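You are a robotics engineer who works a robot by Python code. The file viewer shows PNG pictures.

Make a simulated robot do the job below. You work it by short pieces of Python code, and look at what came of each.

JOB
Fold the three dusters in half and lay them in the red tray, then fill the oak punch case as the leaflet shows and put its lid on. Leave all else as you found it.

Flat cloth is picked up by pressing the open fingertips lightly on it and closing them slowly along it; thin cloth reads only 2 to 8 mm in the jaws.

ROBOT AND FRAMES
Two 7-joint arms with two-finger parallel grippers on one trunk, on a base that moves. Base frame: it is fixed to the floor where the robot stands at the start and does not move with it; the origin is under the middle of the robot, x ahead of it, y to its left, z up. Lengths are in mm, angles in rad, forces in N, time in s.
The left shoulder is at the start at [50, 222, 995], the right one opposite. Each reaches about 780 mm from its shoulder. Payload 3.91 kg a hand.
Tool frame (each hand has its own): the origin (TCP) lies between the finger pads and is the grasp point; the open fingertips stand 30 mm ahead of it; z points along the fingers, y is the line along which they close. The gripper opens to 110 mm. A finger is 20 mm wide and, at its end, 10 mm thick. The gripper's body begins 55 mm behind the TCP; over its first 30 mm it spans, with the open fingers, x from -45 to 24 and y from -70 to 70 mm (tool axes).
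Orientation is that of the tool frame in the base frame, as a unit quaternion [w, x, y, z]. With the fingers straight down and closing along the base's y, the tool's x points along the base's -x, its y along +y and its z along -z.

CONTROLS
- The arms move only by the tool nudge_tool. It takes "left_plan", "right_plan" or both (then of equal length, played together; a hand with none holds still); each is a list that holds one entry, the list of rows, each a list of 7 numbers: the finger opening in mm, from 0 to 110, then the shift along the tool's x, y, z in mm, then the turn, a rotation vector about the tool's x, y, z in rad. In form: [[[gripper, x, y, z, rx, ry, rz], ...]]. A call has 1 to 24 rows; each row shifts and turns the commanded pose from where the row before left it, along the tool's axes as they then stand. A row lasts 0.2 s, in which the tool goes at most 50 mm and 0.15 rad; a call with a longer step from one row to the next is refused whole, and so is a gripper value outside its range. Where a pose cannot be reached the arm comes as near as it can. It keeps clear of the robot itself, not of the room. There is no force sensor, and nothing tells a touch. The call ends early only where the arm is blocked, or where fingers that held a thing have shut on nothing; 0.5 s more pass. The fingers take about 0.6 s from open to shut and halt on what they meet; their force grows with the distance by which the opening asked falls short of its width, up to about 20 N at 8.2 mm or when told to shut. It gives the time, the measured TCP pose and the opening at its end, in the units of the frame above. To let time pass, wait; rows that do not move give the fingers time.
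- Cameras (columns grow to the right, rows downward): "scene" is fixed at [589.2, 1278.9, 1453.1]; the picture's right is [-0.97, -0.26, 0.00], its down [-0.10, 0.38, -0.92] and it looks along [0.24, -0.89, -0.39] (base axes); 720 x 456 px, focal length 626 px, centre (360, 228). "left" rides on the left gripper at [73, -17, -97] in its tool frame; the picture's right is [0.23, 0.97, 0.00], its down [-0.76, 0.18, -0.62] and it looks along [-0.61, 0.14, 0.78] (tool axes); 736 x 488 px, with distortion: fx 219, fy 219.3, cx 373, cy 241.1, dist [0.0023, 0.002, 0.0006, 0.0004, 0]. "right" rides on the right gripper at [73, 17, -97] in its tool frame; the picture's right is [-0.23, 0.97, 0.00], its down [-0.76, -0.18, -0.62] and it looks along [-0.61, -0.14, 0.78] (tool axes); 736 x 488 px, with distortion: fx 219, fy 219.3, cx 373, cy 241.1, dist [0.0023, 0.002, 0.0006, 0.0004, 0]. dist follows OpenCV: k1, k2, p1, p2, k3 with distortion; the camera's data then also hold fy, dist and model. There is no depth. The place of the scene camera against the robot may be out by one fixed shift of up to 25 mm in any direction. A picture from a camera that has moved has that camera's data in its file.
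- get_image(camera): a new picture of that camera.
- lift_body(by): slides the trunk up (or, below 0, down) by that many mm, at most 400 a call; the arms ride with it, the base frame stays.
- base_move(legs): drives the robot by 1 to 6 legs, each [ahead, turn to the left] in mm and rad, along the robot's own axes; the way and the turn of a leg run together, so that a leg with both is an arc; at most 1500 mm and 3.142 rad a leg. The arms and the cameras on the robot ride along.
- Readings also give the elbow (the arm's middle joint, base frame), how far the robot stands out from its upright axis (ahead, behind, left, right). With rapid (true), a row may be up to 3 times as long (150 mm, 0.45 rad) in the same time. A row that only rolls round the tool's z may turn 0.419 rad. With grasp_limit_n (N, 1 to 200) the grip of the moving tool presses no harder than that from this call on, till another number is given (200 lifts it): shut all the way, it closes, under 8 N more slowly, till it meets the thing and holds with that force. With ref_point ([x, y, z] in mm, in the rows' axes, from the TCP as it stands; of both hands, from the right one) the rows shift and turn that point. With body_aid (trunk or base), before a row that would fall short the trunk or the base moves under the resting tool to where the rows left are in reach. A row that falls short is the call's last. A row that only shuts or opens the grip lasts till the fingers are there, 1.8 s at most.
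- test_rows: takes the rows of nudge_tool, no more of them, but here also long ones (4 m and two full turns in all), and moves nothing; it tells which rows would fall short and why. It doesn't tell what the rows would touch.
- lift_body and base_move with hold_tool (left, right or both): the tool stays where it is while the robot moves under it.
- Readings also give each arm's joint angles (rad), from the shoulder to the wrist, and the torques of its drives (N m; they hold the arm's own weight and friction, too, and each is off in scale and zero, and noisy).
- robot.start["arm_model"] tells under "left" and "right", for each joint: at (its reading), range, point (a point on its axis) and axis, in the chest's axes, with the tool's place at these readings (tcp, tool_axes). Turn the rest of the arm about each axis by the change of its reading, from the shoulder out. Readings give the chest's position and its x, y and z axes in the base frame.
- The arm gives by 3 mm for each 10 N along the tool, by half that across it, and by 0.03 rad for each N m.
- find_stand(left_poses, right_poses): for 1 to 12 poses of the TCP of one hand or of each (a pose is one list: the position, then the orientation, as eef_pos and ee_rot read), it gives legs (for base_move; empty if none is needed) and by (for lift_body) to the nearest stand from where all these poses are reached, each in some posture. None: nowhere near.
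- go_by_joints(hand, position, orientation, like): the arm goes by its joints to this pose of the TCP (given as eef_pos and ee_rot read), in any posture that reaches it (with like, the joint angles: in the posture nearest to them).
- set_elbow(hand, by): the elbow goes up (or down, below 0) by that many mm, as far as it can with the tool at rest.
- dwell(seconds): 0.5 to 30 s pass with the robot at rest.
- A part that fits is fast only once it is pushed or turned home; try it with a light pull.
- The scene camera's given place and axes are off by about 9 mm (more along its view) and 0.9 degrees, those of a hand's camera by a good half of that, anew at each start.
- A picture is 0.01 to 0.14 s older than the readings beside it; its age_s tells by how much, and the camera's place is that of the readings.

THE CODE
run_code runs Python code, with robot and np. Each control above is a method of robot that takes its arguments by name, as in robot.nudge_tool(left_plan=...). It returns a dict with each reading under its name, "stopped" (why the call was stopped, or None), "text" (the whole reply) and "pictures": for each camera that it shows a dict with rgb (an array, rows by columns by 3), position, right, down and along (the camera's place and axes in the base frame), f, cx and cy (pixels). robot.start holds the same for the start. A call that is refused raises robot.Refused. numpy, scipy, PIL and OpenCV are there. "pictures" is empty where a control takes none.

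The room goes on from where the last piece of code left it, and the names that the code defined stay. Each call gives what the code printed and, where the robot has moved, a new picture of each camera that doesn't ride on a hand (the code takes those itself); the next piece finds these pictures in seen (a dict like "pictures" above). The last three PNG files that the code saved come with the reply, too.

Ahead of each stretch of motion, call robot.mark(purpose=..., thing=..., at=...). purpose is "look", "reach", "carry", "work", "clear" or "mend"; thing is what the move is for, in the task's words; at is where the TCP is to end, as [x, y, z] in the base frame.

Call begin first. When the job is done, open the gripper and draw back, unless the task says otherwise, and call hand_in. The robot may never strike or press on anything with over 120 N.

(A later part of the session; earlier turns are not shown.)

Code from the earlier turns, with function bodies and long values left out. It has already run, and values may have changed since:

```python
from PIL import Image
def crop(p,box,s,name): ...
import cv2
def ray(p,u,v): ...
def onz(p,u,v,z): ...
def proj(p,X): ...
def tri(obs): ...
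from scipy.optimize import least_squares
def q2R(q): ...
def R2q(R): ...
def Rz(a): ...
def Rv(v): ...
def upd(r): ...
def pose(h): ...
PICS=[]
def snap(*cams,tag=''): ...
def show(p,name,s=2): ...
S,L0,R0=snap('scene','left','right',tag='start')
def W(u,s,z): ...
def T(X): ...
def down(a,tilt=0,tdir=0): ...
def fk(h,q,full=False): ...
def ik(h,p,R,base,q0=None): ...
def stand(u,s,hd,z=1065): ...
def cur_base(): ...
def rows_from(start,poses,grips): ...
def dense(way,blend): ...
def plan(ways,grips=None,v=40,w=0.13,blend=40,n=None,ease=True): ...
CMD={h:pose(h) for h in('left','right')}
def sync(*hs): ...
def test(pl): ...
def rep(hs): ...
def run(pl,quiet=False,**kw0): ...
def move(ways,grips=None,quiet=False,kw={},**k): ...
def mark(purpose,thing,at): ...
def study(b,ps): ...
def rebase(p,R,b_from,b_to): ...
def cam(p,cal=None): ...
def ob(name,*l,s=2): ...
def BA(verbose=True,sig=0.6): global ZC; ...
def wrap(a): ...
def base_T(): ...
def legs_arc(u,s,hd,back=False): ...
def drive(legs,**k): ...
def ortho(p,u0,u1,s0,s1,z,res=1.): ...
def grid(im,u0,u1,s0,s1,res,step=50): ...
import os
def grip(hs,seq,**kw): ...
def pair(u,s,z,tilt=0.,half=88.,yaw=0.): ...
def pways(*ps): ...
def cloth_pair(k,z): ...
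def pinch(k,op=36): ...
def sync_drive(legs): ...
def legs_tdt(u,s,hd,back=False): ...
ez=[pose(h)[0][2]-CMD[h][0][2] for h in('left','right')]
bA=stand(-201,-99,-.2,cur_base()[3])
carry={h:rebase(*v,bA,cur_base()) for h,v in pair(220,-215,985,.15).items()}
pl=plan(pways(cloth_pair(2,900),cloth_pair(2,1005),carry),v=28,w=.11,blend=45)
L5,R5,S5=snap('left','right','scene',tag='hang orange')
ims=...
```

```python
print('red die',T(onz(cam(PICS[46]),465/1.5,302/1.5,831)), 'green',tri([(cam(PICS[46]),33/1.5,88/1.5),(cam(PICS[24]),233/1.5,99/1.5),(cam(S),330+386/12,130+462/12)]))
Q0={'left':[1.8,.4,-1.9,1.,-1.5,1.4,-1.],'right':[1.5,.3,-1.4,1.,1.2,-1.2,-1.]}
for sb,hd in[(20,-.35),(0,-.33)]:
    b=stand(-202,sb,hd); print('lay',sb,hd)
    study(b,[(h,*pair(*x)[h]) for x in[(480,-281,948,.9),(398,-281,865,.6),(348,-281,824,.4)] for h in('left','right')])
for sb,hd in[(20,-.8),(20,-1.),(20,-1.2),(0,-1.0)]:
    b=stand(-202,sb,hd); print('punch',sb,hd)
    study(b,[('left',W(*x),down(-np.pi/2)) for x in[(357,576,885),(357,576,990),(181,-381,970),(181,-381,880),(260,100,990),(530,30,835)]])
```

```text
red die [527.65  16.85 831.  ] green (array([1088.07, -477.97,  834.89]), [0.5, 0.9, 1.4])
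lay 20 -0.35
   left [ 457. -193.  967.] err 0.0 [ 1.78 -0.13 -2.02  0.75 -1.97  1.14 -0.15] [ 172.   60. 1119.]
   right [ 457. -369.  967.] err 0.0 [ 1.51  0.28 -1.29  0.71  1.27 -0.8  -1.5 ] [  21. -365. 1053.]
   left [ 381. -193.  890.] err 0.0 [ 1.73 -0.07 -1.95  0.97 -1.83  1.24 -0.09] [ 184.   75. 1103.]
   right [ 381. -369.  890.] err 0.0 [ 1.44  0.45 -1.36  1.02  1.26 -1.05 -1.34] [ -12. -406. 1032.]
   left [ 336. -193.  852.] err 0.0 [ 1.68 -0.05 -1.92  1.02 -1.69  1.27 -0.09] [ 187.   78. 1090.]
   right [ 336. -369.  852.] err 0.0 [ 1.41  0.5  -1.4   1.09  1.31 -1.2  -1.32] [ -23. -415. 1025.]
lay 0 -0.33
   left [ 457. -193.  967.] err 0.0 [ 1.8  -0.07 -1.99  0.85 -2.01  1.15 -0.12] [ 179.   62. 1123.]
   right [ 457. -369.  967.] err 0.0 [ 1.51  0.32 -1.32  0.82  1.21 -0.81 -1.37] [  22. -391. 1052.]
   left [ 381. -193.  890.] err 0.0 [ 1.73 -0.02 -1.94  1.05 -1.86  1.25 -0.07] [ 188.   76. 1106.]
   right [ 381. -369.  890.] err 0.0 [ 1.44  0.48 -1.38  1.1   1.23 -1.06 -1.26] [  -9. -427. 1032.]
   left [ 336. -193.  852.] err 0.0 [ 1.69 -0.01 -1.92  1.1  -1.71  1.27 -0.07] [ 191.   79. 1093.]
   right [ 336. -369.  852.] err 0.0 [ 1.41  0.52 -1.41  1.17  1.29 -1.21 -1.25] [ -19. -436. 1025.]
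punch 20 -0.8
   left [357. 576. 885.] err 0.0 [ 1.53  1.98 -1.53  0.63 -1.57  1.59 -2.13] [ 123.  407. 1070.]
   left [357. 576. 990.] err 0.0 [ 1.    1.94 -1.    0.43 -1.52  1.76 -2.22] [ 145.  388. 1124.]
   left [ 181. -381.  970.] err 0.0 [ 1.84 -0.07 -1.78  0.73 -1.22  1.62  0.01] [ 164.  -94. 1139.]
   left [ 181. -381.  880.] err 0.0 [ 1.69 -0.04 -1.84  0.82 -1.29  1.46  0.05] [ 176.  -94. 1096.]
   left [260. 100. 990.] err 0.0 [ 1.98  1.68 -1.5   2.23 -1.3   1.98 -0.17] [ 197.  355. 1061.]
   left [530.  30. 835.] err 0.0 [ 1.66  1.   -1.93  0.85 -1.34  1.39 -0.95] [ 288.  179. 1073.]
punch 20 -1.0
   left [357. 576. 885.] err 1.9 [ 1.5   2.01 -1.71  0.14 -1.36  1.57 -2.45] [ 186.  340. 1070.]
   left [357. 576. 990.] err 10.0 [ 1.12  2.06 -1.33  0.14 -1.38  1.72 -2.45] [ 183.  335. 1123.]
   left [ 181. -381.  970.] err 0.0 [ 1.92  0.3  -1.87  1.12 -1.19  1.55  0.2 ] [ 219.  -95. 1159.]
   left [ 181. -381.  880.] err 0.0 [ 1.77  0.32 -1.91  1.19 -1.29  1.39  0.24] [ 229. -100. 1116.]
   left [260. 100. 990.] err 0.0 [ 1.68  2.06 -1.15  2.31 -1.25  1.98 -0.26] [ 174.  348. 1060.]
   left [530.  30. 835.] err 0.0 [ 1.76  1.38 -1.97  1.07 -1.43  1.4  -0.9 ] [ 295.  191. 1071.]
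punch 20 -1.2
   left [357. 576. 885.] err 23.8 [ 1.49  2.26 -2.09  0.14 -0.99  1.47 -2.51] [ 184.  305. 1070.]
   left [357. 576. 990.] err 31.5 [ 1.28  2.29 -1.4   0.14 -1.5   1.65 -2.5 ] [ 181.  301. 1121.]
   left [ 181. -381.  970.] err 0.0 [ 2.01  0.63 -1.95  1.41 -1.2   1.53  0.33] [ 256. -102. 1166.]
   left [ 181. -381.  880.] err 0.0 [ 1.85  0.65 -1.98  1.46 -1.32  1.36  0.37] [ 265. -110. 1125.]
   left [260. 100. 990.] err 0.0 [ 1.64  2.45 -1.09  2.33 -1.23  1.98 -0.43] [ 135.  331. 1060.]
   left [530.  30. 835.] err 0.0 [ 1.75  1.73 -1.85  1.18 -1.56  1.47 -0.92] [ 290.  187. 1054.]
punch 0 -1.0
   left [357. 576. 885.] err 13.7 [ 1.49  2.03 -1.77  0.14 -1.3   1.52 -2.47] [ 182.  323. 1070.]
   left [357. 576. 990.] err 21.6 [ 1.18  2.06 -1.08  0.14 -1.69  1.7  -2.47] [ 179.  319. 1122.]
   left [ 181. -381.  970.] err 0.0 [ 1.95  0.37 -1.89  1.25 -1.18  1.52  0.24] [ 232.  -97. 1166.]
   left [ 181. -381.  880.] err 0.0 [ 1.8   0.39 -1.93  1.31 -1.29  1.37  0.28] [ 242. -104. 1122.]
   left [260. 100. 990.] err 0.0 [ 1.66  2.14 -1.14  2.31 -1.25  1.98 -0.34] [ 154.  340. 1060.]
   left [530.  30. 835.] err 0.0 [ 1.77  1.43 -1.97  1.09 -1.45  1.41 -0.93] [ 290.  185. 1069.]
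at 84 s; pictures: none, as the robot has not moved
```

```python
mark('carry','orange duster',W(336,-281,852))
lg=legs_tdt(-202,24,-.35,back=True); print(lg)
drive(lg)
pl=plan(pways(pair(270,-240,990,.35),pair(380,-281,982,.6),pair(480,-281,952,.88)),v=38,blend=80)
t=robot.test_rows(**{h+'_plan':[rows_from(CMD[h],*pl[h])] for h in pl})['text']; print(t)
snap('left','right',tag='back')
if 'every' in t:
    run(pl)
    L6,R6,S6=snap('left','right','scene',tag='over tray')
    show(L6,'a.png',1.5); show(R6,'b.png',1.5); crop(S6,(340,90,520,220),6,'c.png'); print(L6['id'])
```

```text
[[0.0, 0.9761224399829977], [-166.92234310279116, 0.0], [0.0, -1.9252211078552492]]
t 92.3 stopped None base [-202.29   24.39   -0.36] [500.0, 290.0, 380.0, 440.0]
left T [ 204.07  -67.16 1015.7 ] err [0. 0. 0.] rot err mrad [0. 0. 0.] w 2.1 elbow [ 182.09  226.49 1209.  ] q [2.13, 0.41, -1.76, 1.77, -1.21, 1.5, -0.07] tq [10.98, 1.87, 6.29, -3.64, -0.1, 0.11, -0.1]
right T [ 176.21 -239.48 1015.1 ] err [0. 0. 0.] rot err mrad [0. 0. 0.] w 2.1 elbow [ -48.21 -428.64 1123.  ] q [1.79, 0.59, -1.39, 1.75, 1.67, -1.76, -0.59] tq [8.73, 0.0, 4.32, -0.63, -0.14, -0.01, 0.02]
every row is in reach
t 96.5 rows 10
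left T [ 456.61 -193.04  972.1 ] err [-0.26 -0.04  0.99] rot err mrad [-1.26 -0.08 -1.6 ] w 2.1 elbow [ 165.76   55.22 1126.  ] q [1.82, -0.16, -2.11, 0.7, -1.83, 1.11, -0.18] tq [15.79, 2.84, 2.61, -4.48, -0.55, 0.04, -0.16]
right T [ 457.3  -368.73  970.5 ] err [ 0.42  0.27 -0.61] rot err mrad [4.7  1.18 2.74] w 2.1 elbow [  25.19 -351.46 1058.  ] q [1.53, 0.24, -1.28, 0.62, 1.31, -0.83, -1.57] tq [13.08, -0.21, 2.45, 1.48, -0.11, 1.03, 0.08]
61
at 97 s; pictures: scene, a.png, b.png, c.png
```

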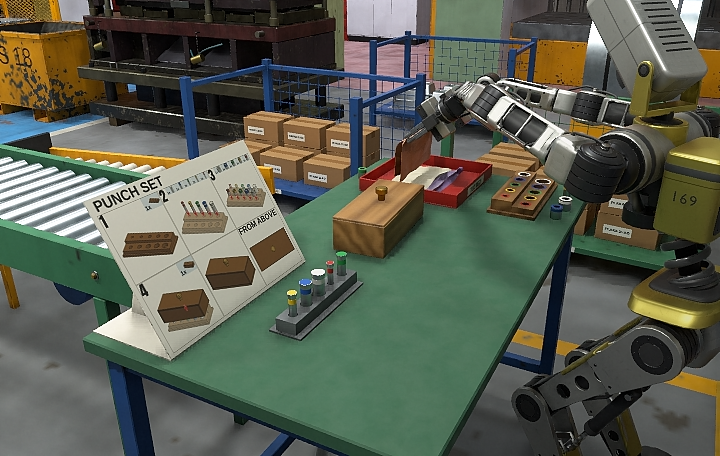

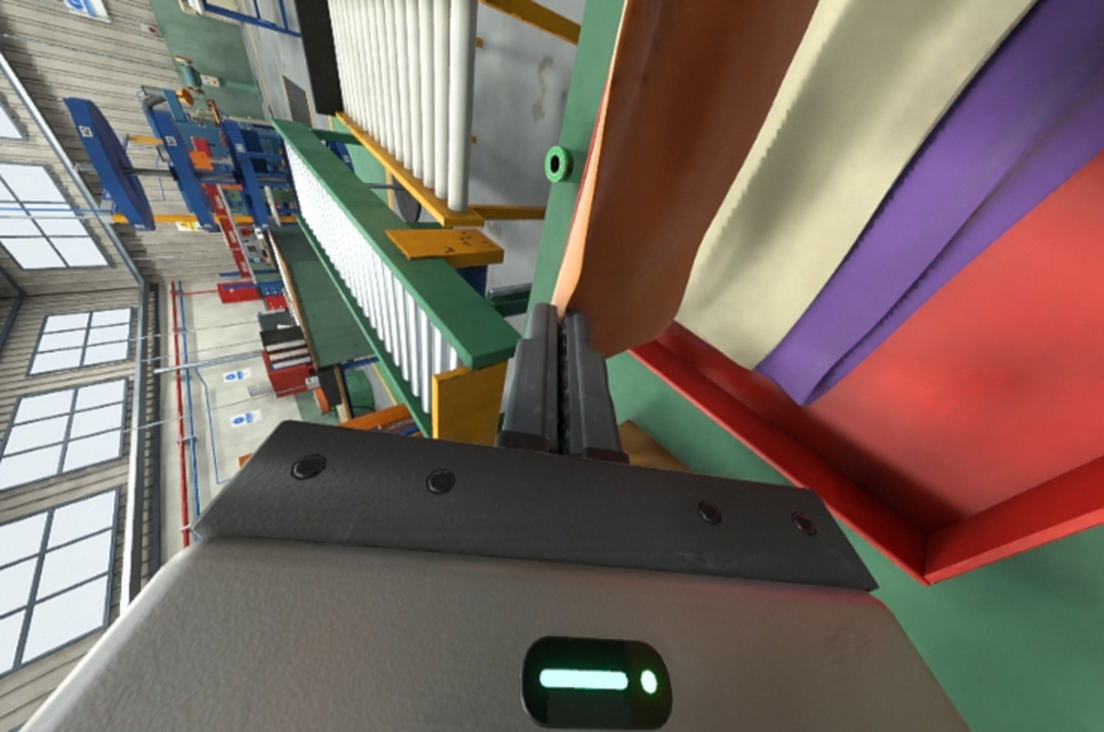

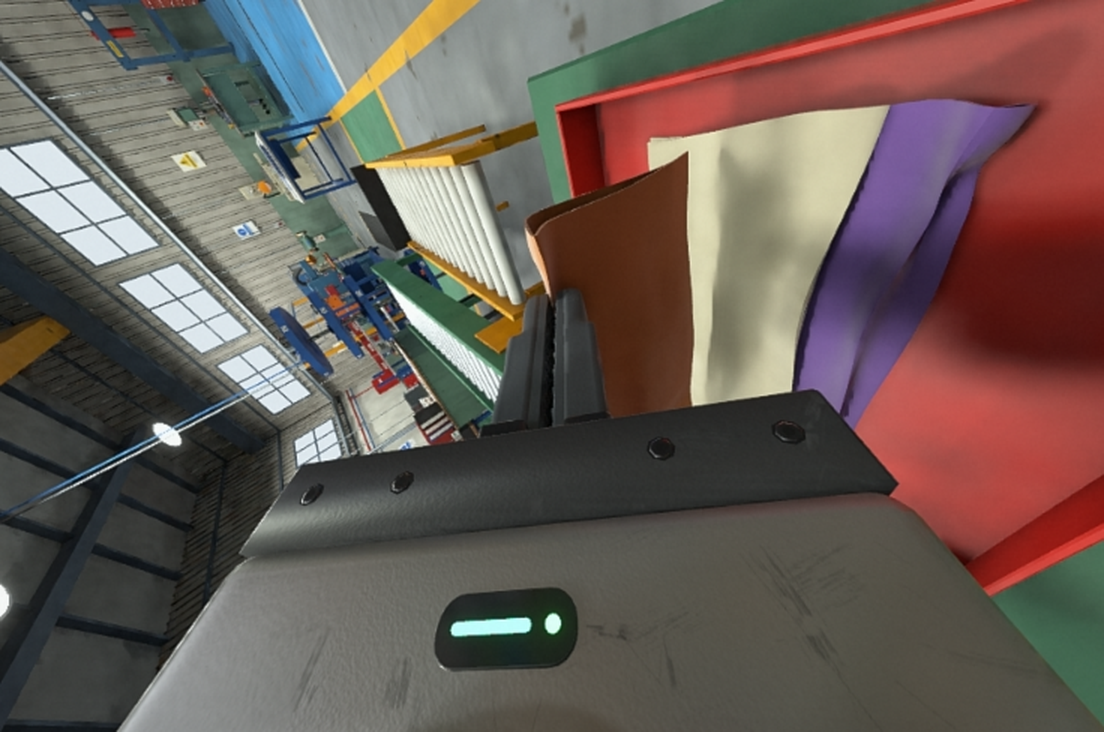

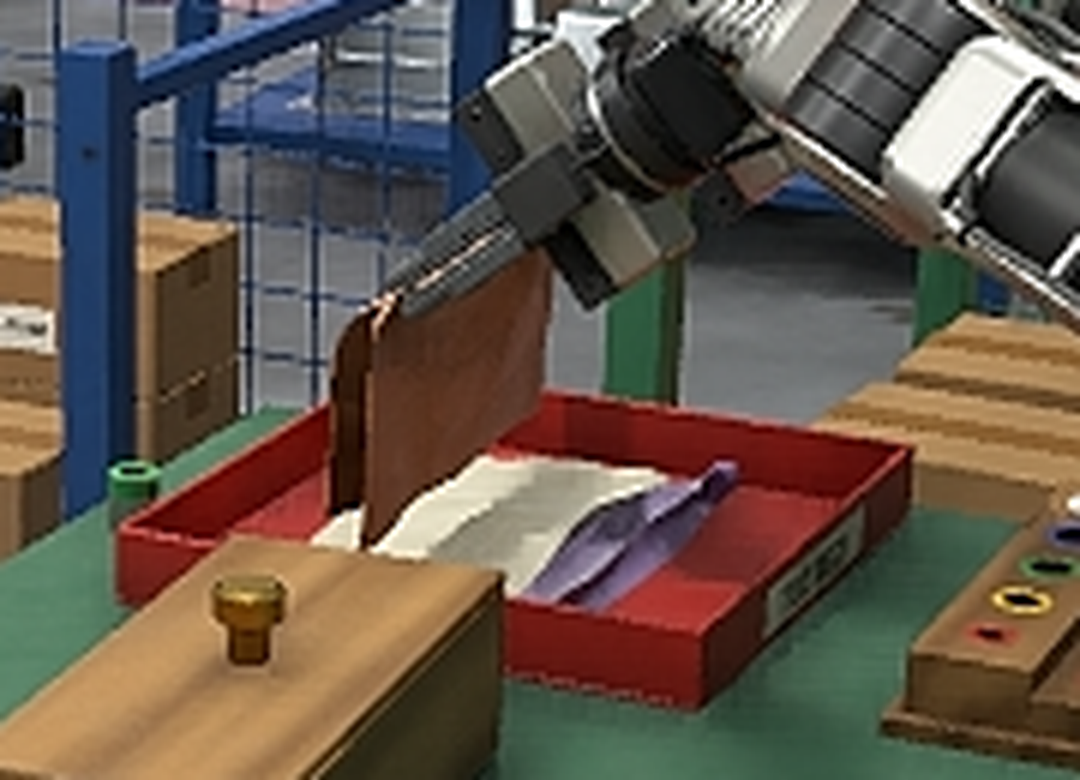

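```python
mark('carry','orange duster',W(336,-281,852))
pl=plan(pways(pair(456,-281,931,.82),pair(398,-281,868,.6),pair(350,-281,826,.42)),v=22,w=.07,blend=30); test(pl); run(pl)
L7,R7,S7=snap('left','right','scene',tag='laid')
show(L7,'a.png',1.5); show(R7,'b.png',1.5); crop(S7,(340,90,520,220),6,'c.png'); print(L7['id'])
```

```text
every row is in reach
t 98.9 rows 9
left T [ 337.6  -193.28  853.7 ] err [-0.17 -0.28  0.31] rot err mrad [ 1.99  1.28 -0.65] w 2.1 elbow [ 181.18   73.88 1104.  ] q [1.74, -0.08, -2.03, 1.01, -1.6, 1.21, -0.08] tq [14.72, 2.46, 4.96, -3.57, -0.18, 0.03, -0.18]
right T [ 337.12 -368.81  853.  ] err [-0.64  0.19 -0.39] rot err mrad [-0.47 -1.24 -3.93] w 2.1 elbow [ -25.88 -413.6  1029.  ] q [1.43, 0.5, -1.43, 1.09, 1.33, -1.17, -1.32] tq [10.98, -0.33, 3.95, 0.71, -0.08, 0.34, 0.01]
64
at 99 s; pictures: scene, a.png, b.png, c.png
```

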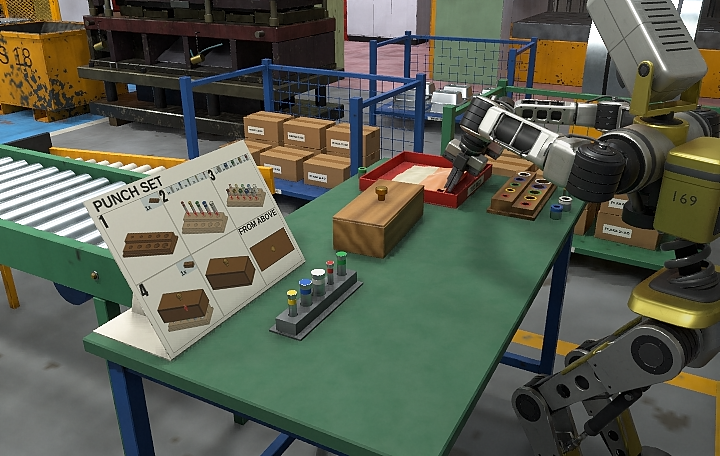

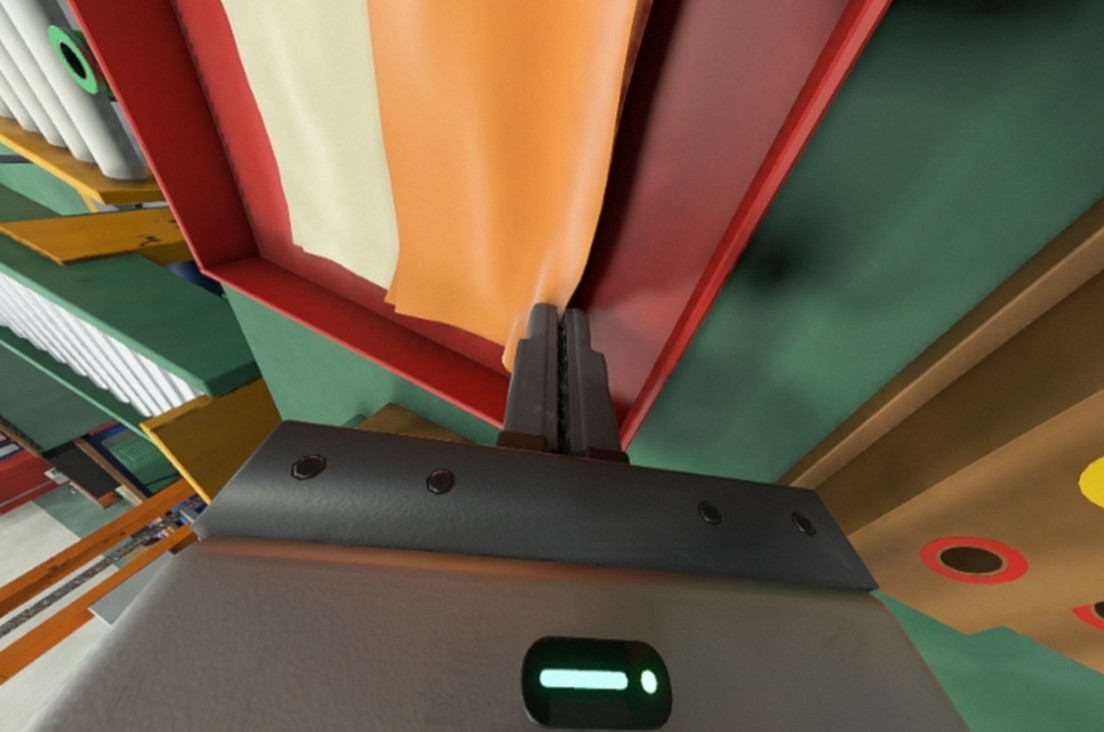

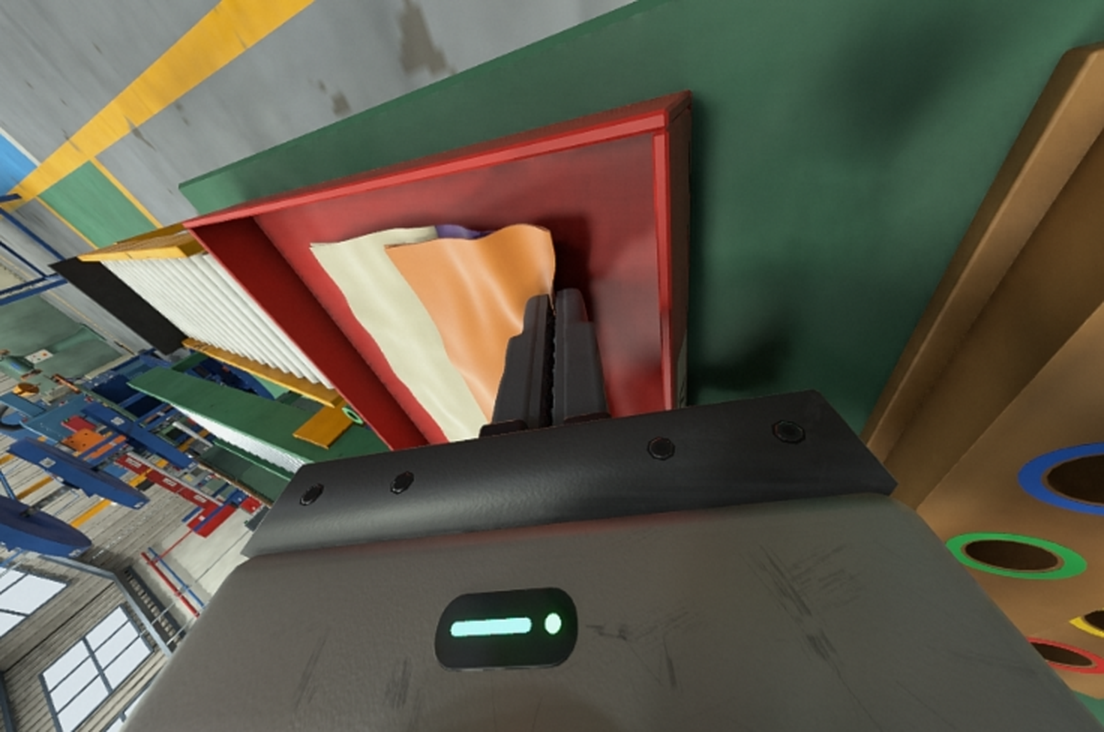

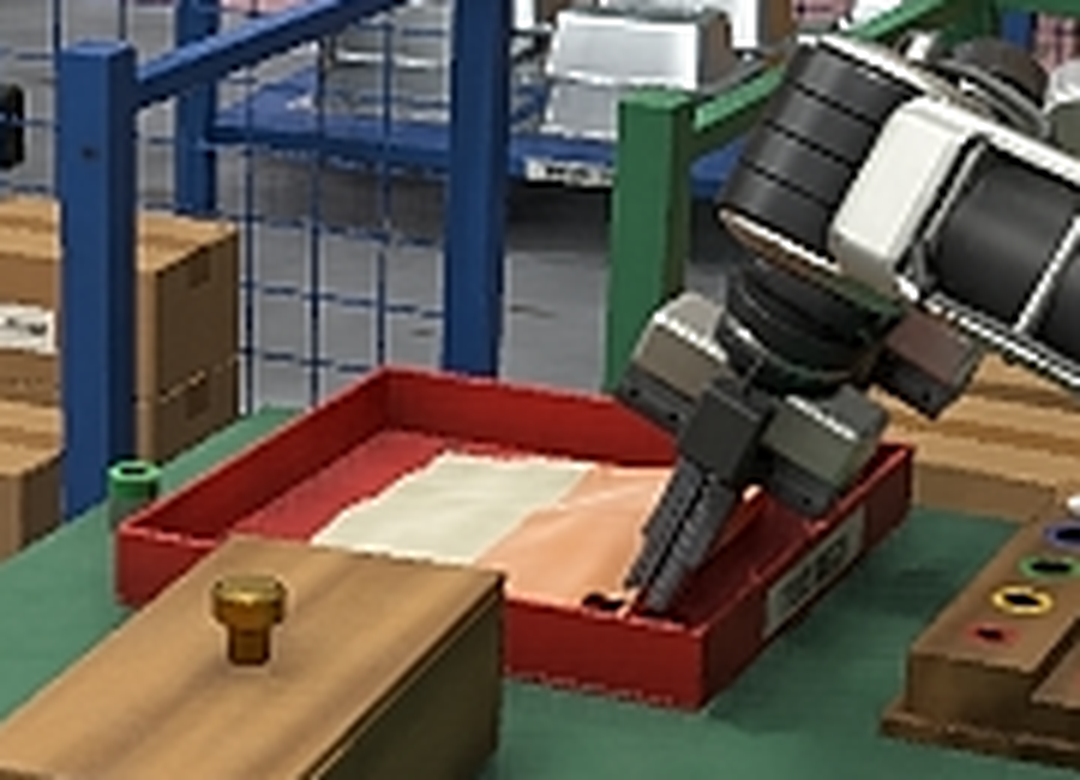

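```python
bP=stand(-202,24,-.78,cur_base()[3])
park=rebase(W(-30,-380,990),down(np.pi),bP,cur_base()); print(T(park[0]))
w1,w2=pair(342,-281,856,.4),pair(325,-275,925,.25)
ways={'left':[w1['left'],w2['left'],(W(290,-170,985),down(-np.pi/2))],'right':[w1['right'],w2['right'],park]}
p1=plan(ways,{'left':[18,40,40],'right':[18,50,50]},v=42,blend=30)
for h in p1: p1[h]=([CMD[h]]*1+p1[h][0],[18]+p1[h][1])
test(p1)
mark('clear','orange duster',W(290,-170,985))
run(p1)
L8,R8,S8=snap('left','right','scene',tag='released')
show(L8,'a.png',2); show(R8,'b.png',2); crop(S8,(340,90,520,220),6,'c.png'); print(L8['id'])
```

```text
[ 120.98 -272.88  990.  ]
every row is in reach
t 102.4 rows 14
left T [ 289.55 -170.59  985.3 ] err [-0.45 -0.59  0.3 ] rot err mrad [ 2.81 -0.3  -0.57] w 40.2 elbow [ 179.7    95.04 1153.  ] q [1.89, -0.01, -1.75, 0.9, -1.21, 1.63, -0.33] tq [14.33, 3.24, 5.01, -2.79, 0.02, 0.08, -0.18]
right T [ 121.53 -272.01  990.3 ] err [0.55 0.87 0.3 ] rot err mrad [-4.19  1.56  1.56] w 50.0 elbow [ -88.98 -457.87 1115.  ] q [1.78, 0.76, -1.44, 1.87, 1.8, -1.79, 0.37] tq [7.89, -1.33, 4.07, -1.21, 0.0, -0.15, 0.01]
67
at 102 s; pictures: scene, a.png, b.png, c.png
```

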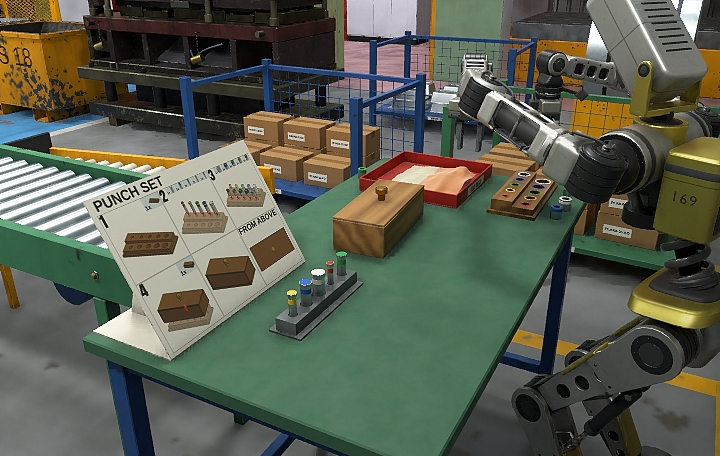

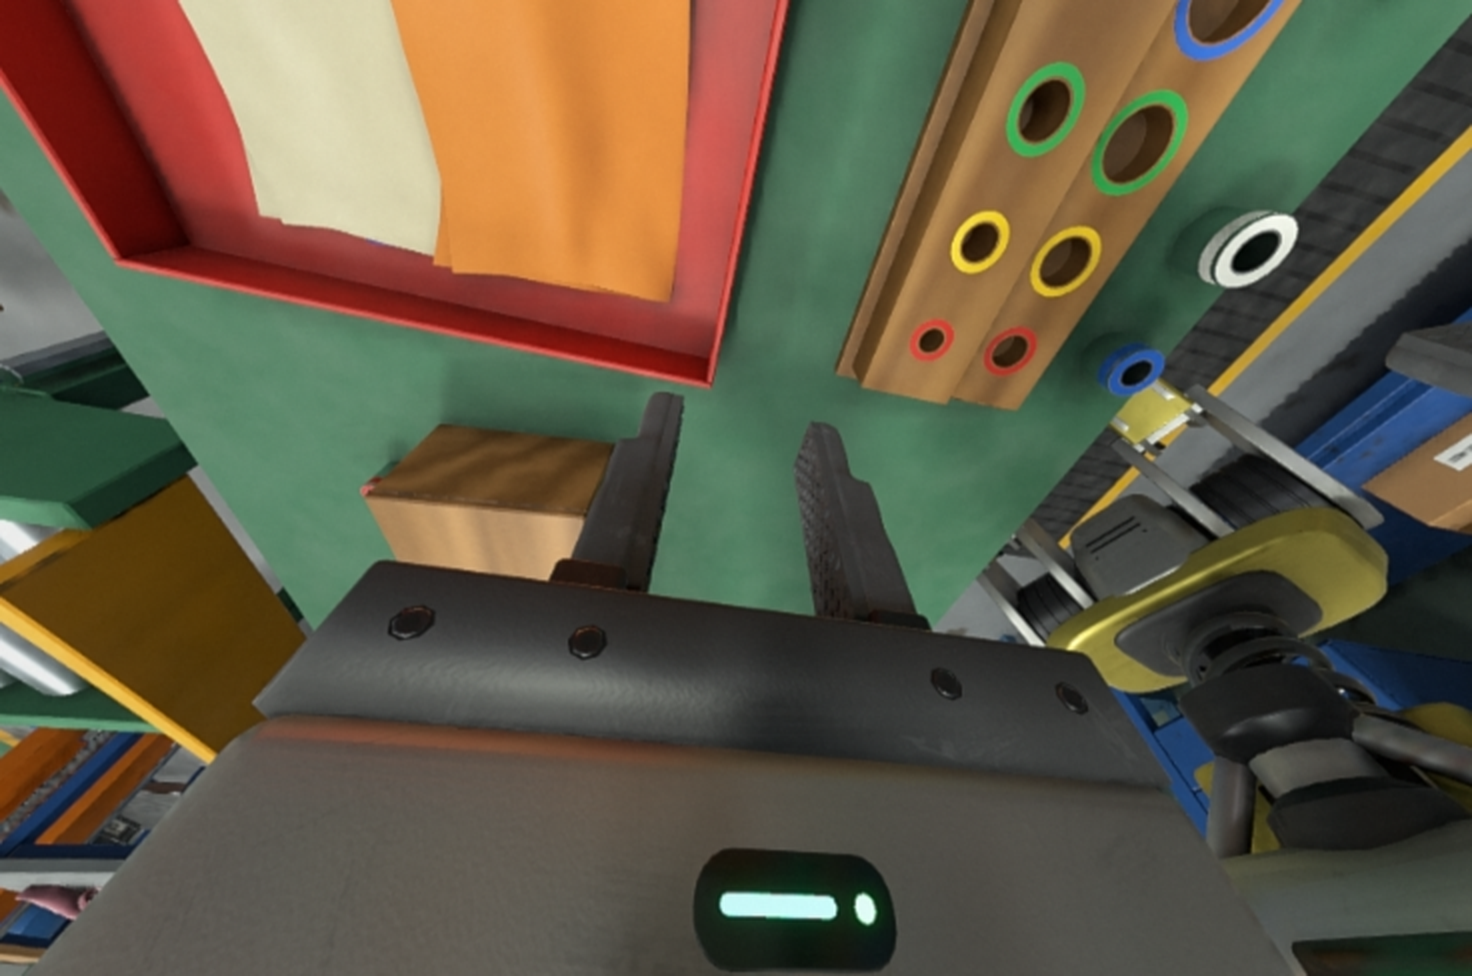

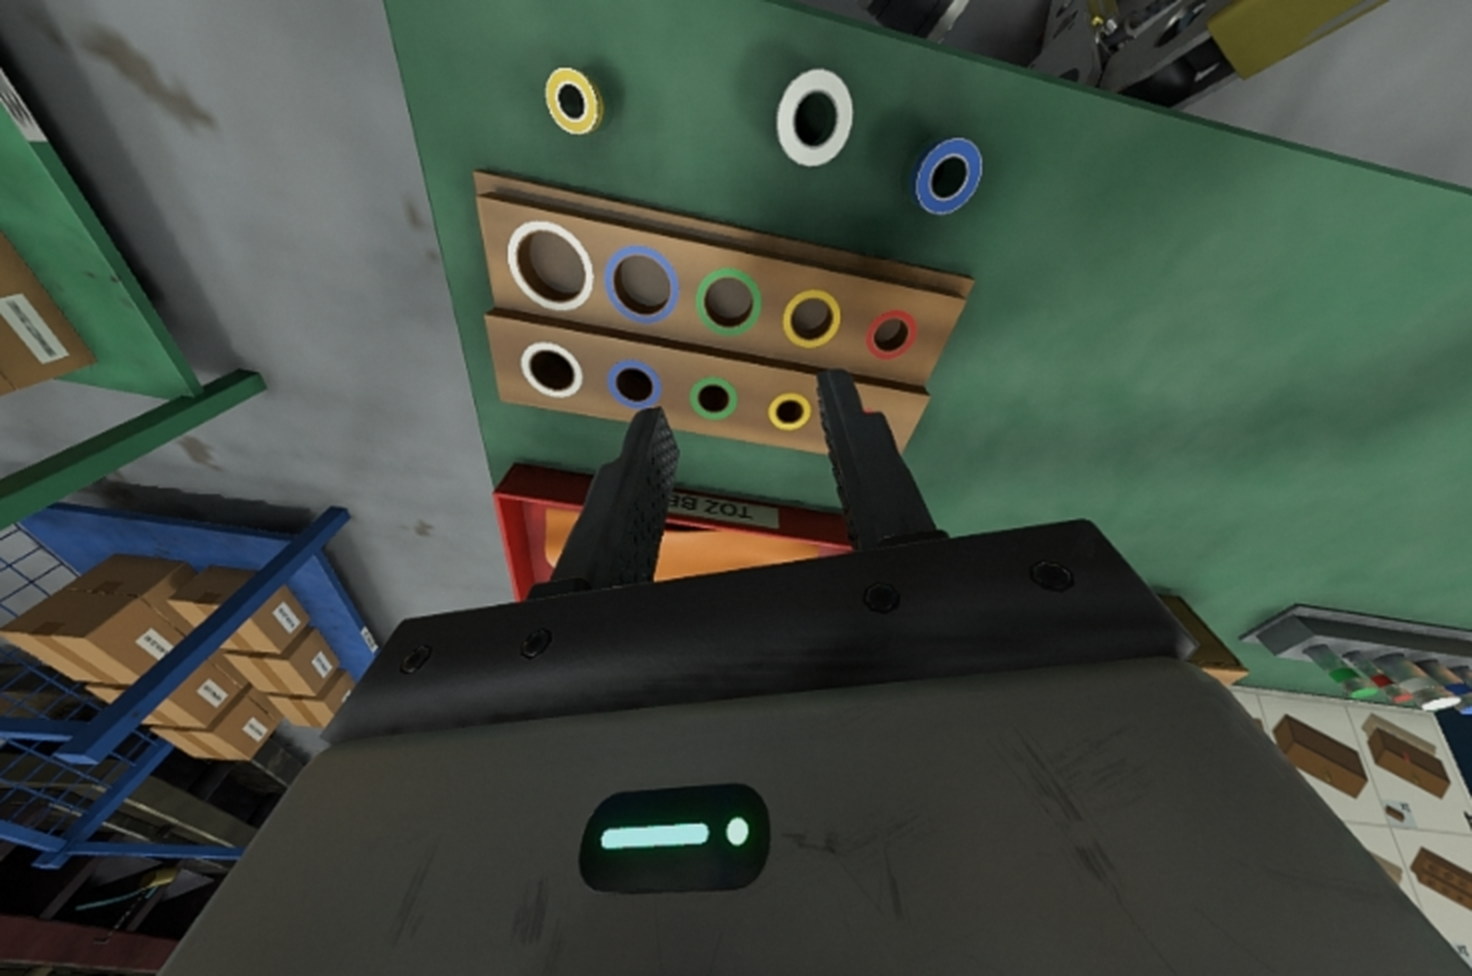

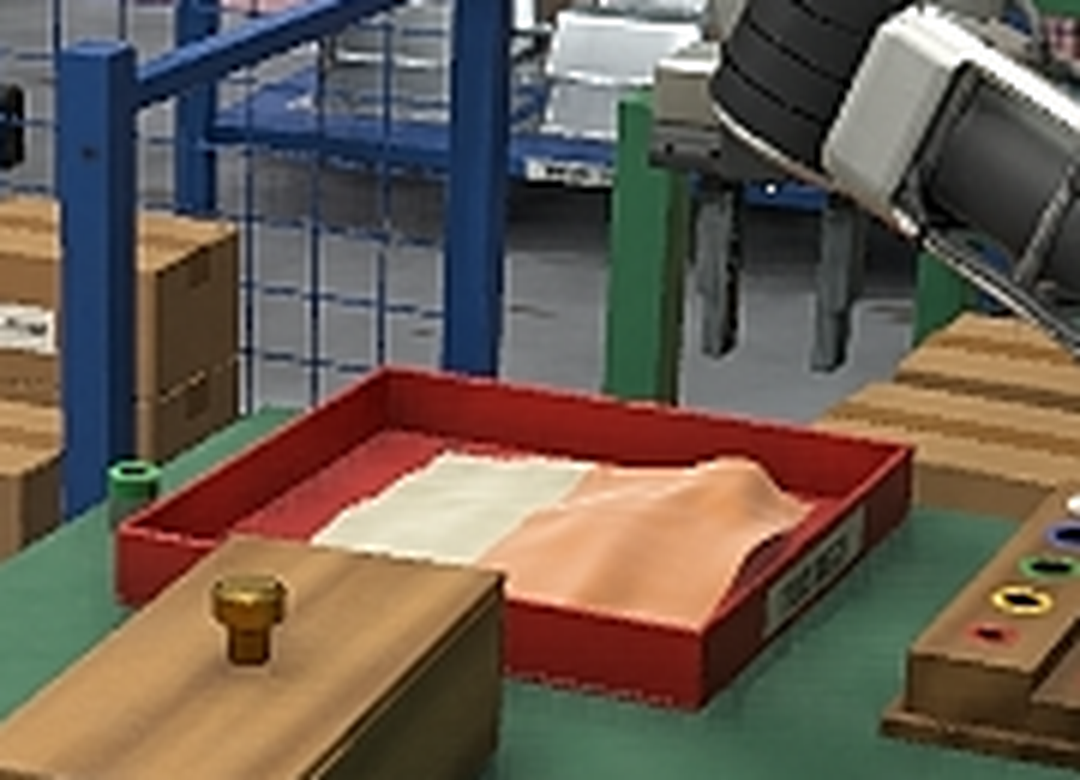

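```python
PT=None
box=(10,230,-440,-130)
Image.fromarray(np.hstack([ortho(R8,*box,828,.3)])).save('a.png')
Image.fromarray(np.hstack([ortho(R8,*box,842,.3),ortho(L8,*box,842,.3)])).save('b.png')
for nm,l in {'hB_g':[(67,1045,109),(68,713,398)],'hB_y':[(67,980,241),(68,789,411)],'hF_r':[(67,1010,351),(68,891,334)],'hF_g':[(67,1140,141),(68,728,301)],'die_w':[(67,1257,250),(68,815,117)],'die_b':[(67,1138,371),(68,949,176)]}.items():
    X,e=tri([(cam(PICS[i]),u/2,v/2) for i,u,v in l]); print(nm,T(X),e)
for nm,l in {'g':[(30,216,133),(50,87,55),(57,400,176),(37,93,70)],'r':[(30,250,221),(50,180,163),(57,386,230),(37,75,117)],'w':[(30,275,286),(50,246,239),(57,375,274),(37,59,156)],'b':[(30,294,338),(50,297,299),(57,367,309),(37,45,190)],'y':[(30,310,379),(50,337,346),(57,358,340),(37,34,220)]}.items():
    X,e=tri([(cam(PICS[i]),u/1.5,v/1.5) for i,u,v in l]); print('punch',nm,T(X),e)
crop(PICS[54+1],(0,200,240,400),6,'c.png')
```

```text
hB_g [ 184.39 -282.17  841.45] [0.3, 0.3]
hB_y [ 183.89 -232.2   841.39] [0.2, 0.2]
hF_r [ 127.28 -182.35  828.07] [0.2, 0.2]
hF_g [ 127.88 -283.2   827.88] [0.7, 0.7]
die_w [  39.43 -258.09  833.2 ] [0.5, 0.5]
die_b [  47.93 -188.83  833.69] [0.8, 0.8]
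punch g [358.32 394.5  877.94] [0.3, 0.6, 1.0, 0.5]
punch r [358.61 439.88 877.47] [0.3, 0.8, 1.2, 0.8]
punch w [358.3  484.27 877.53] [0.7, 0.4, 0.7, 0.9]
punch b [358.48 529.36 876.92] [0.4, 0.7, 1.6, 1.5]
punch y [358.46 574.36 876.81] [1.4, 0.3, 0.9, 1.3]
at 102 s; pictures: a.png, c.png
```

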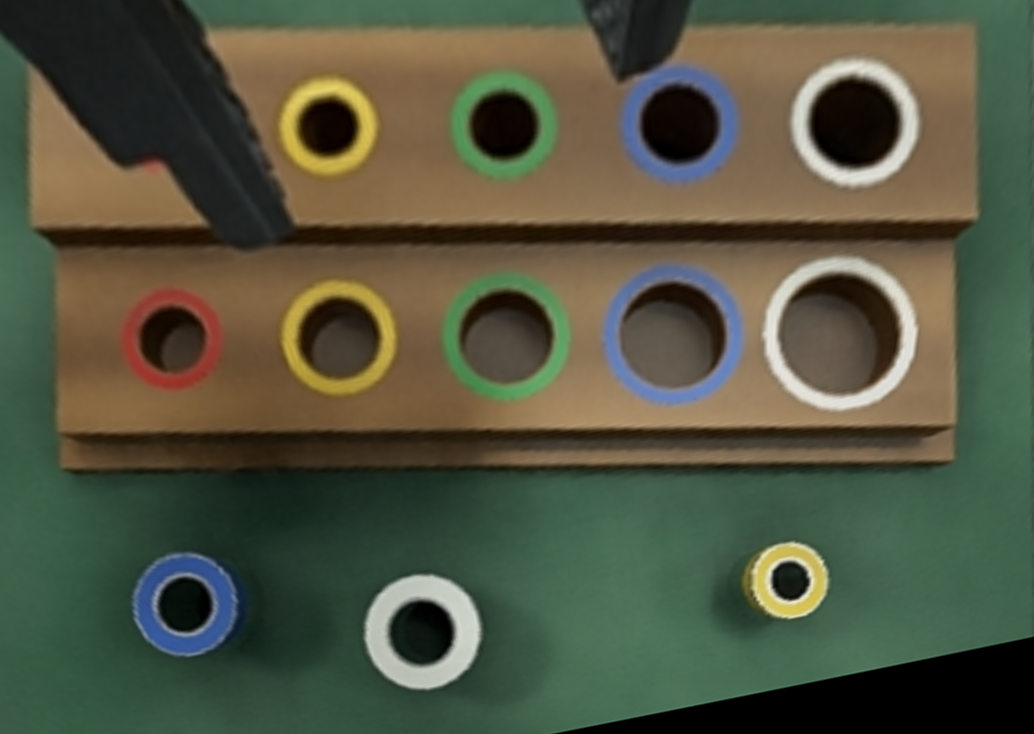

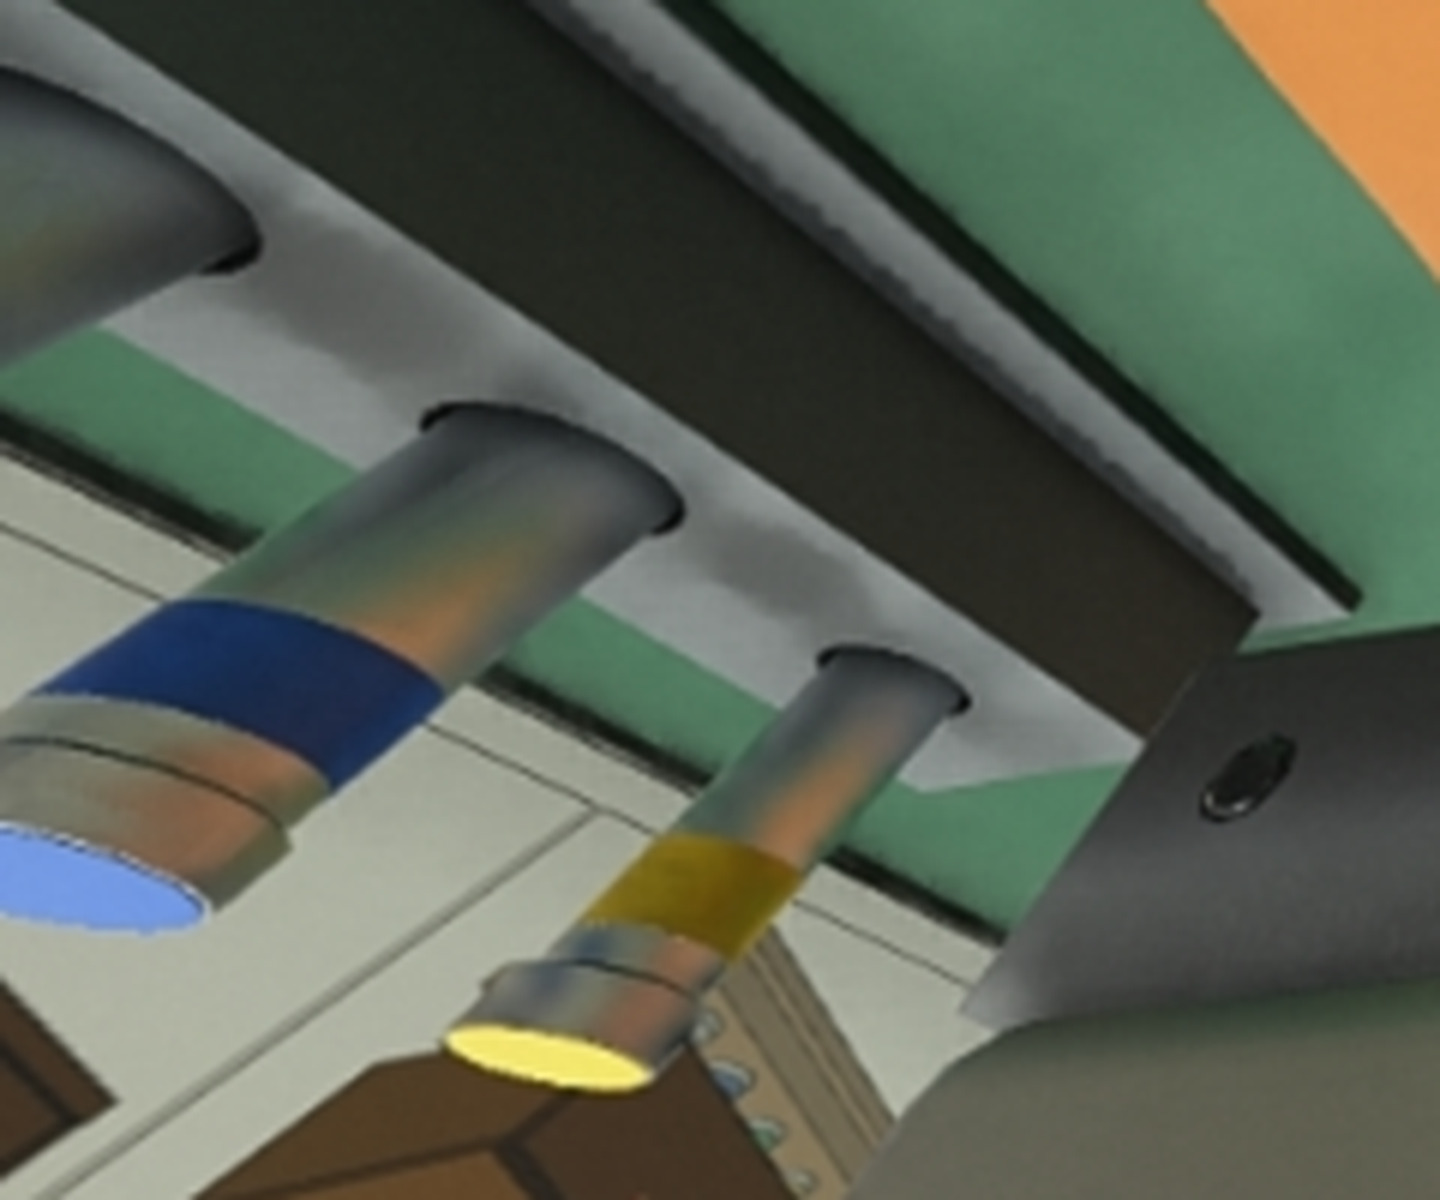

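```python
from scipy.ndimage import map_coordinates, gaussian_filter1d
def samp(p,X,c=None):
    c=c or cam(p); uv=proj(c,X.reshape(-1,3))-.5
    im=p['rgb'].astype(float)
    v=np.stack([map_coordinates(im[...,k],[uv[:,1],uv[:,0]],order=3,mode='nearest') for k in range(3)],-1)
    ok=(uv[:,0]>1)&(uv[:,0]<im.shape[1]-2)&(uv[:,1]>1)&(uv[:,1]<im.shape[0]-2)
    return v.reshape(*X.shape[:-1],3),ok.reshape(X.shape[:-1])
def hidden(p,X):
    "True where the gripper's body or fingers hide X"
    c=cam(p); o=p['tR'].T@(c['position']-p['tp']); x=(X-p['tp'])@p['tR']; h=np.zeros(X.shape[:-1],bool); w=p['w']/2
    for t in np.linspace(.02,1,120):
        q=o+(x-o)*t; ay=np.abs(q[...,1])
        h|=(np.abs(q[...,0])<11.5)&(q[...,2]<31.5)&(q[...,2]>-60)&(ay>w-1.5)&(ay<w+np.where(q[...,2]>9,11.5,17))
        h|=(q[...,0]<27)&(q[...,0]>-47)&(ay<72)&(q[...,2]<-52)&(q[...,2]>-130)
    return h
def fitcirc(p,C,r,span=2.2,ang=None,it=3,chroma=False,fixr=False):
    "circle edge in the level plane through C (base frame)"
    C=np.array(C,float); c=cam(p); th=np.linspace(0,2*np.pi,72,endpoint=False) if ang is None else np.array(ang)
    e=np.stack([np.cos(th),np.sin(th),0*th],1)
    for k in range(it):
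        rs=np.arange(r-span,r+span+.01,.1); X=C+e[:,None,:]*rs[None,:,None]
        v,ok=samp(p,X,c); ok=ok.all(1)
        if p['cam']!='scene': ok&=~hidden(p,C+e*r)
        if ok.sum()<min(20,.6*len(th)): return None
        if chroma: v=v-v.mean(-1,keepdims=True)
        g=gaussian_filter1d(v,3,axis=1,order=1,mode='nearest'); m=np.linalg.norm(g,axis=-1)
        j=m.argmax(1); ok&=(j>1)&(j<len(rs)-2)
        re=np.array([ (lambda w:(w*rs).sum()/w.sum())(np.clip(m[i]-.6*m[i].max(),0,None)*(np.abs(rs-rs[j[i]])<1.3)+1e-12) for i in range(len(th))])
        Pp=(C+e*re[:,None])[ok][:,:2]
        if len(Pp)<10: return None
        s=least_squares(lambda x:np.linalg.norm(Pp-x[:2],axis=1)-(r if fixr else x[2]),[C[0],C[1],r],loss='cauchy',f_scale=.2)
        C[:2]=s.x[:2]; r=s.x[2]; span=max(1.5,span*.8)
    return dict(C=C,r=r,n=len(Pp),res=float(np.median(np.abs(s.fun))),uv=proj(c,C)[0],pts=Pp)
COL='rygbw'
CIRC={}
for k,cn in enumerate(COL):
    CIRC['hF_'+cn]=[W(127.4+.3*k,-182.6-50*k,828),15+2*k]
    CIRC['hB_'+cn]=[W(183.6+.3*k,-182.2-50*k,841.5),12.7+1.5*k]
CIRC.update({'die_w':[W(39.4,-258.1,833.5),17],'die_b':[W(47.9,-188.8,833.5),15],'die_y':[W(54.5,-366,833.5),11]})
for cn,s_,r_ in zip('grwby',(394.5,439.7,484.4,529.4,574.4),(10,7,13,11.5,8.5)): CIRC['pu_'+cn]=[W(358.4,s_,877.5),r_]
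FIT={}
def fitall(ids,names=None,maxd=480,pr=True):
    for i in ids:
        p=PICS[i]; c=cam(p)
        if p['cam']=='scene': continue
        for n,(C,r) in CIRC.items():
            if names and n not in names: continue
            d=C-c['position']
            if np.linalg.norm(d)>maxd or d@c['along']<20 or -d[2]/np.linalg.norm(d)<.5: continue
            f=fitcirc(p,C,r)
            if f and f['n']>=40 and f['res']<.25:
                FIT[n,i]=f
                if pr: print(i,p['cam'],n,T(f['C'])[:2],'r %.2f n %d res %.2f'%(f['r'],f['n'],f['res']))
fitall([1,2,3,4,10,30,37,38,50,57,59,60,64,65,67,68])
```

```text
1 left hF_r [ 128.2  -182.82] r 15.15 n 59 res 0.17
1 left hF_y [ 129.32 -233.28] r 17.06 n 72 res 0.10
1 left die_w [  40.24 -258.  ] r 17.27 n 72 res 0.14
1 left die_b [  48.25 -188.08] r 15.51 n 72 res 0.15
2 right die_w [  40.29 -256.96] r 16.99 n 72 res 0.11
2 right die_y [  55.12 -365.08] r 10.97 n 72 res 0.09
3 left die_w [  40.36 -257.99] r 17.12 n 72 res 0.10
3 left die_b [  48.33 -188.12] r 15.61 n 72 res 0.19
4 right hF_r [ 128.14 -181.22] r 15.43 n 72 res 0.21
4 right hF_y [ 129.18 -231.36] r 16.84 n 72 res 0.07
4 right hF_g [ 129.31 -281.39] r 19.44 n 72 res 0.12
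4 right hF_b [ 129.32 -331.52] r 21.49 n 72 res 0.10
4 right hF_w [ 130.04 -381.6 ] r 23.05 n 72 res 0.09
4 right hB_w [ 185.38 -381.2 ] r 18.00 n 41 res 0.09
4 right die_w [  40.57 -256.74] r 16.91 n 72 res 0.09
4 right die_y [  55.38 -364.87] r 11.14 n 72 res 0.14
30 left pu_g [358.58 395.28] r 10.83 n 72 res 0.12
30 left pu_r [358.47 440.29] r 7.86 n 72 res 0.13
30 left pu_w [358.35 485.31] r 13.38 n 72 res 0.09
30 left pu_b [358.16 530.39] r 12.39 n 72 res 0.18
30 left pu_y [358.01 575.08] r 8.86 n 48 res 0.10
37 left pu_g [358.25 395.65] r 10.74 n 72 res 0.11
37 left pu_r [358.09 440.83] r 7.77 n 72 res 0.12
37 left pu_w [358.09 485.82] r 13.51 n 72 res 0.10
50 right pu_g [359.09 395.78] r 10.34 n 72 res 0.10
50 right pu_r [358.95 440.67] r 7.54 n 72 res 0.12
50 right pu_w [358.8  485.69] r 13.48 n 72 res 0.08
50 right pu_b [358.65 530.59] r 12.48 n 72 res 0.19
50 right pu_y [358.49 575.16] r 9.11 n 72 res 0.13
57 right pu_g [358.9  395.87] r 10.85 n 72 res 0.11
57 right pu_r [358.69 440.74] r 7.92 n 72 res 0.17
57 right pu_w [358.49 485.29] r 13.76 n 72 res 0.14
57 right pu_b [358.33 530.09] r 12.58 n 72 res 0.17
57 right pu_y [358.55 574.78] r 8.98 n 72 res 0.15
59 left hF_r [ 126.79 -182.13] r 14.91 n 72 res 0.04
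59 left hB_r [ 183.25 -181.63] r 12.07 n 72 res 0.15
59 left die_b [  47.68 -187.75] r 15.13 n 62 res 0.12
60 right hF_r [ 128.16 -181.14] r 14.93 n 72 res 0.09
60 right hB_r [ 184.42 -180.93] r 11.93 n 72 res 0.15
60 right hF_y [ 128.66 -231.2 ] r 16.96 n 72 res 0.05
60 right hB_y [ 184.94 -230.95] r 13.58 n 72 res 0.12
60 right hF_g [ 129.04 -281.37] r 18.80 n 72 res 0.05
60 right hB_g [ 185.18 -280.92] r 14.90 n 72 res 0.04
60 right hF_b [ 129.51 -331.58] r 20.96 n 46 res 0.05
60 right hB_b [ 185.62 -330.99] r 16.44 n 72 res 0.03
60 right die_w [  40.44 -256.6 ] r 16.62 n 72 res 0.07
60 right die_b [  48.89 -186.99] r 15.19 n 72 res 0.12
64 left hB_r [ 182.41 -181.11] r 11.85 n 42 res 0.03
67 left hF_r [ 126.88 -181.89] r 14.89 n 72 res 0.09
67 left hB_r [ 183.23 -181.6 ] r 11.85 n 72 res 0.05
67 left hF_y [ 127.18 -232.  ] r 16.97 n 72 res 0.07
67 left hB_y [ 183.55 -231.52] r 13.50 n 72 res 0.05
67 left hF_g [ 127.62 -282.16] r 18.83 n 72 res 0.04
67 left hB_g [ 184.02 -281.6 ] r 14.87 n 72 res 0.03
67 left die_w [  39.55 -257.29] r 16.74 n 72 res 0.09
67 left die_b [  48.06 -187.79] r 14.93 n 72 res 0.10
68 right hF_r [ 128.19 -181.7 ] r 14.97 n 72 res 0.07
68 right hF_y [ 128.68 -231.76] r 16.93 n 72 res 0.08
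68 right hB_y [ 184.54 -231.42] r 13.46 n 72 res 0.08
68 right hF_g [ 129.05 -281.92] r 18.88 n 72 res 0.04
68 right hB_g [ 185.03 -281.43] r 14.97 n 72 res 0.06
68 right hF_b [ 129.59 -332.01] r 20.95 n 72 res 0.05
68 right hB_b [ 185.38 -331.48] r 16.51 n 57 res 0.05
68 right hF_w [ 129.95 -382.06] r 22.91 n 72 res 0.09
68 right hB_w [ 185.75 -381.36] r 17.92 n 72 res 0.06
68 right die_w [  40.57 -257.43] r 16.86 n 72 res 0.06
68 right die_b [  48.61 -187.64] r 15.29 n 72 res 0.07
68 right die_y [  55.69 -365.3 ] r 11.22 n 72 res 0.08
at 102 s; pictures: none, as the robot has not moved
```

```python
def toolpt(p,x): return p['tp']+np.atleast_2d(x)@p['tR'].T
def zoom(p,cx,cy,hw,hh,s,pts=None,lines=None):
    x0,y0=int(cx-hw),int(cy-hh); im=Image.fromarray(p['rgb']).crop((x0,y0,x0+2*hw,y0+2*hh)).resize((2*hw*s,2*hh*s),Image.BICUBIC); im=np.array(im)
    if pts is not None:
        for u,v in pts: cv2.circle(im,(int((u-x0)*s),int((v-y0)*s)),2,(255,0,0),-1)
    for L in lines or []:
        cv2.polylines(im,[np.round((np.array(L)-[x0,y0])*s*8-4).astype(np.int32)],False,(255,0,255),1,cv2.LINE_AA,3)
    return im,(x0,y0)
rows=[]
for ids in([3,30,52],[4,31,53]):
    row=[]
    for i in ids:
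        p=PICS[i]
        for sg in(-1,1):
            X=toolpt(p,[[10,sg*p['w']/2,30],[-10,sg*p['w']/2,30],[10,sg*(p['w']/2+10),30],[10,sg*p['w']/2,0],[-10,sg*p['w']/2,0]]); uv=proj(cam(p),X)
            im,o=zoom(p,uv[0,0],uv[0,1]+14,20,26,7,uv); im=(255*(im/255.)**.65).astype(np.uint8); row.append(im); print(i,sg,p['w'],o,uv[:2].round(1).tolist())
    rows.append(np.hstack(row))
Image.fromarray(np.vstack(rows)).save('a.png')
```

```text
3 -1 109.9 (267, 173) [[287.5, 185.2], [287.9, 212.5]]
3 1 109.9 (432, 206) [[452.0, 218.3], [440.1, 240.5]]
30 -1 56.3 (310, 181) [[330.7, 193.5], [327.7, 219.5]]
30 1 56.3 (394, 198) [[415.0, 210.4], [405.6, 233.8]]
52 -1 35.7 (327, 184) [[347.2, 196.7], [342.9, 222.3]]
52 1 35.7 (380, 195) [[400.6, 207.5], [392.3, 231.4]]
4 -1 109.9 (271, 196) [[291.8, 208.8], [304.0, 231.4]]
4 1 109.9 (435, 161) [[455.3, 173.9], [455.2, 201.8]]
31 -1 55.6 (310, 188) [[330.2, 200.8], [339.8, 224.6]]
31 1 55.6 (392, 171) [[412.9, 183.0], [416.3, 209.6]]
53 -1 36.0 (324, 186) [[344.3, 198.1], [352.9, 222.3]]
53 1 36.0 (377, 174) [[397.7, 186.7], [402.3, 212.6]]
at 102 s; pictures: a.png
```

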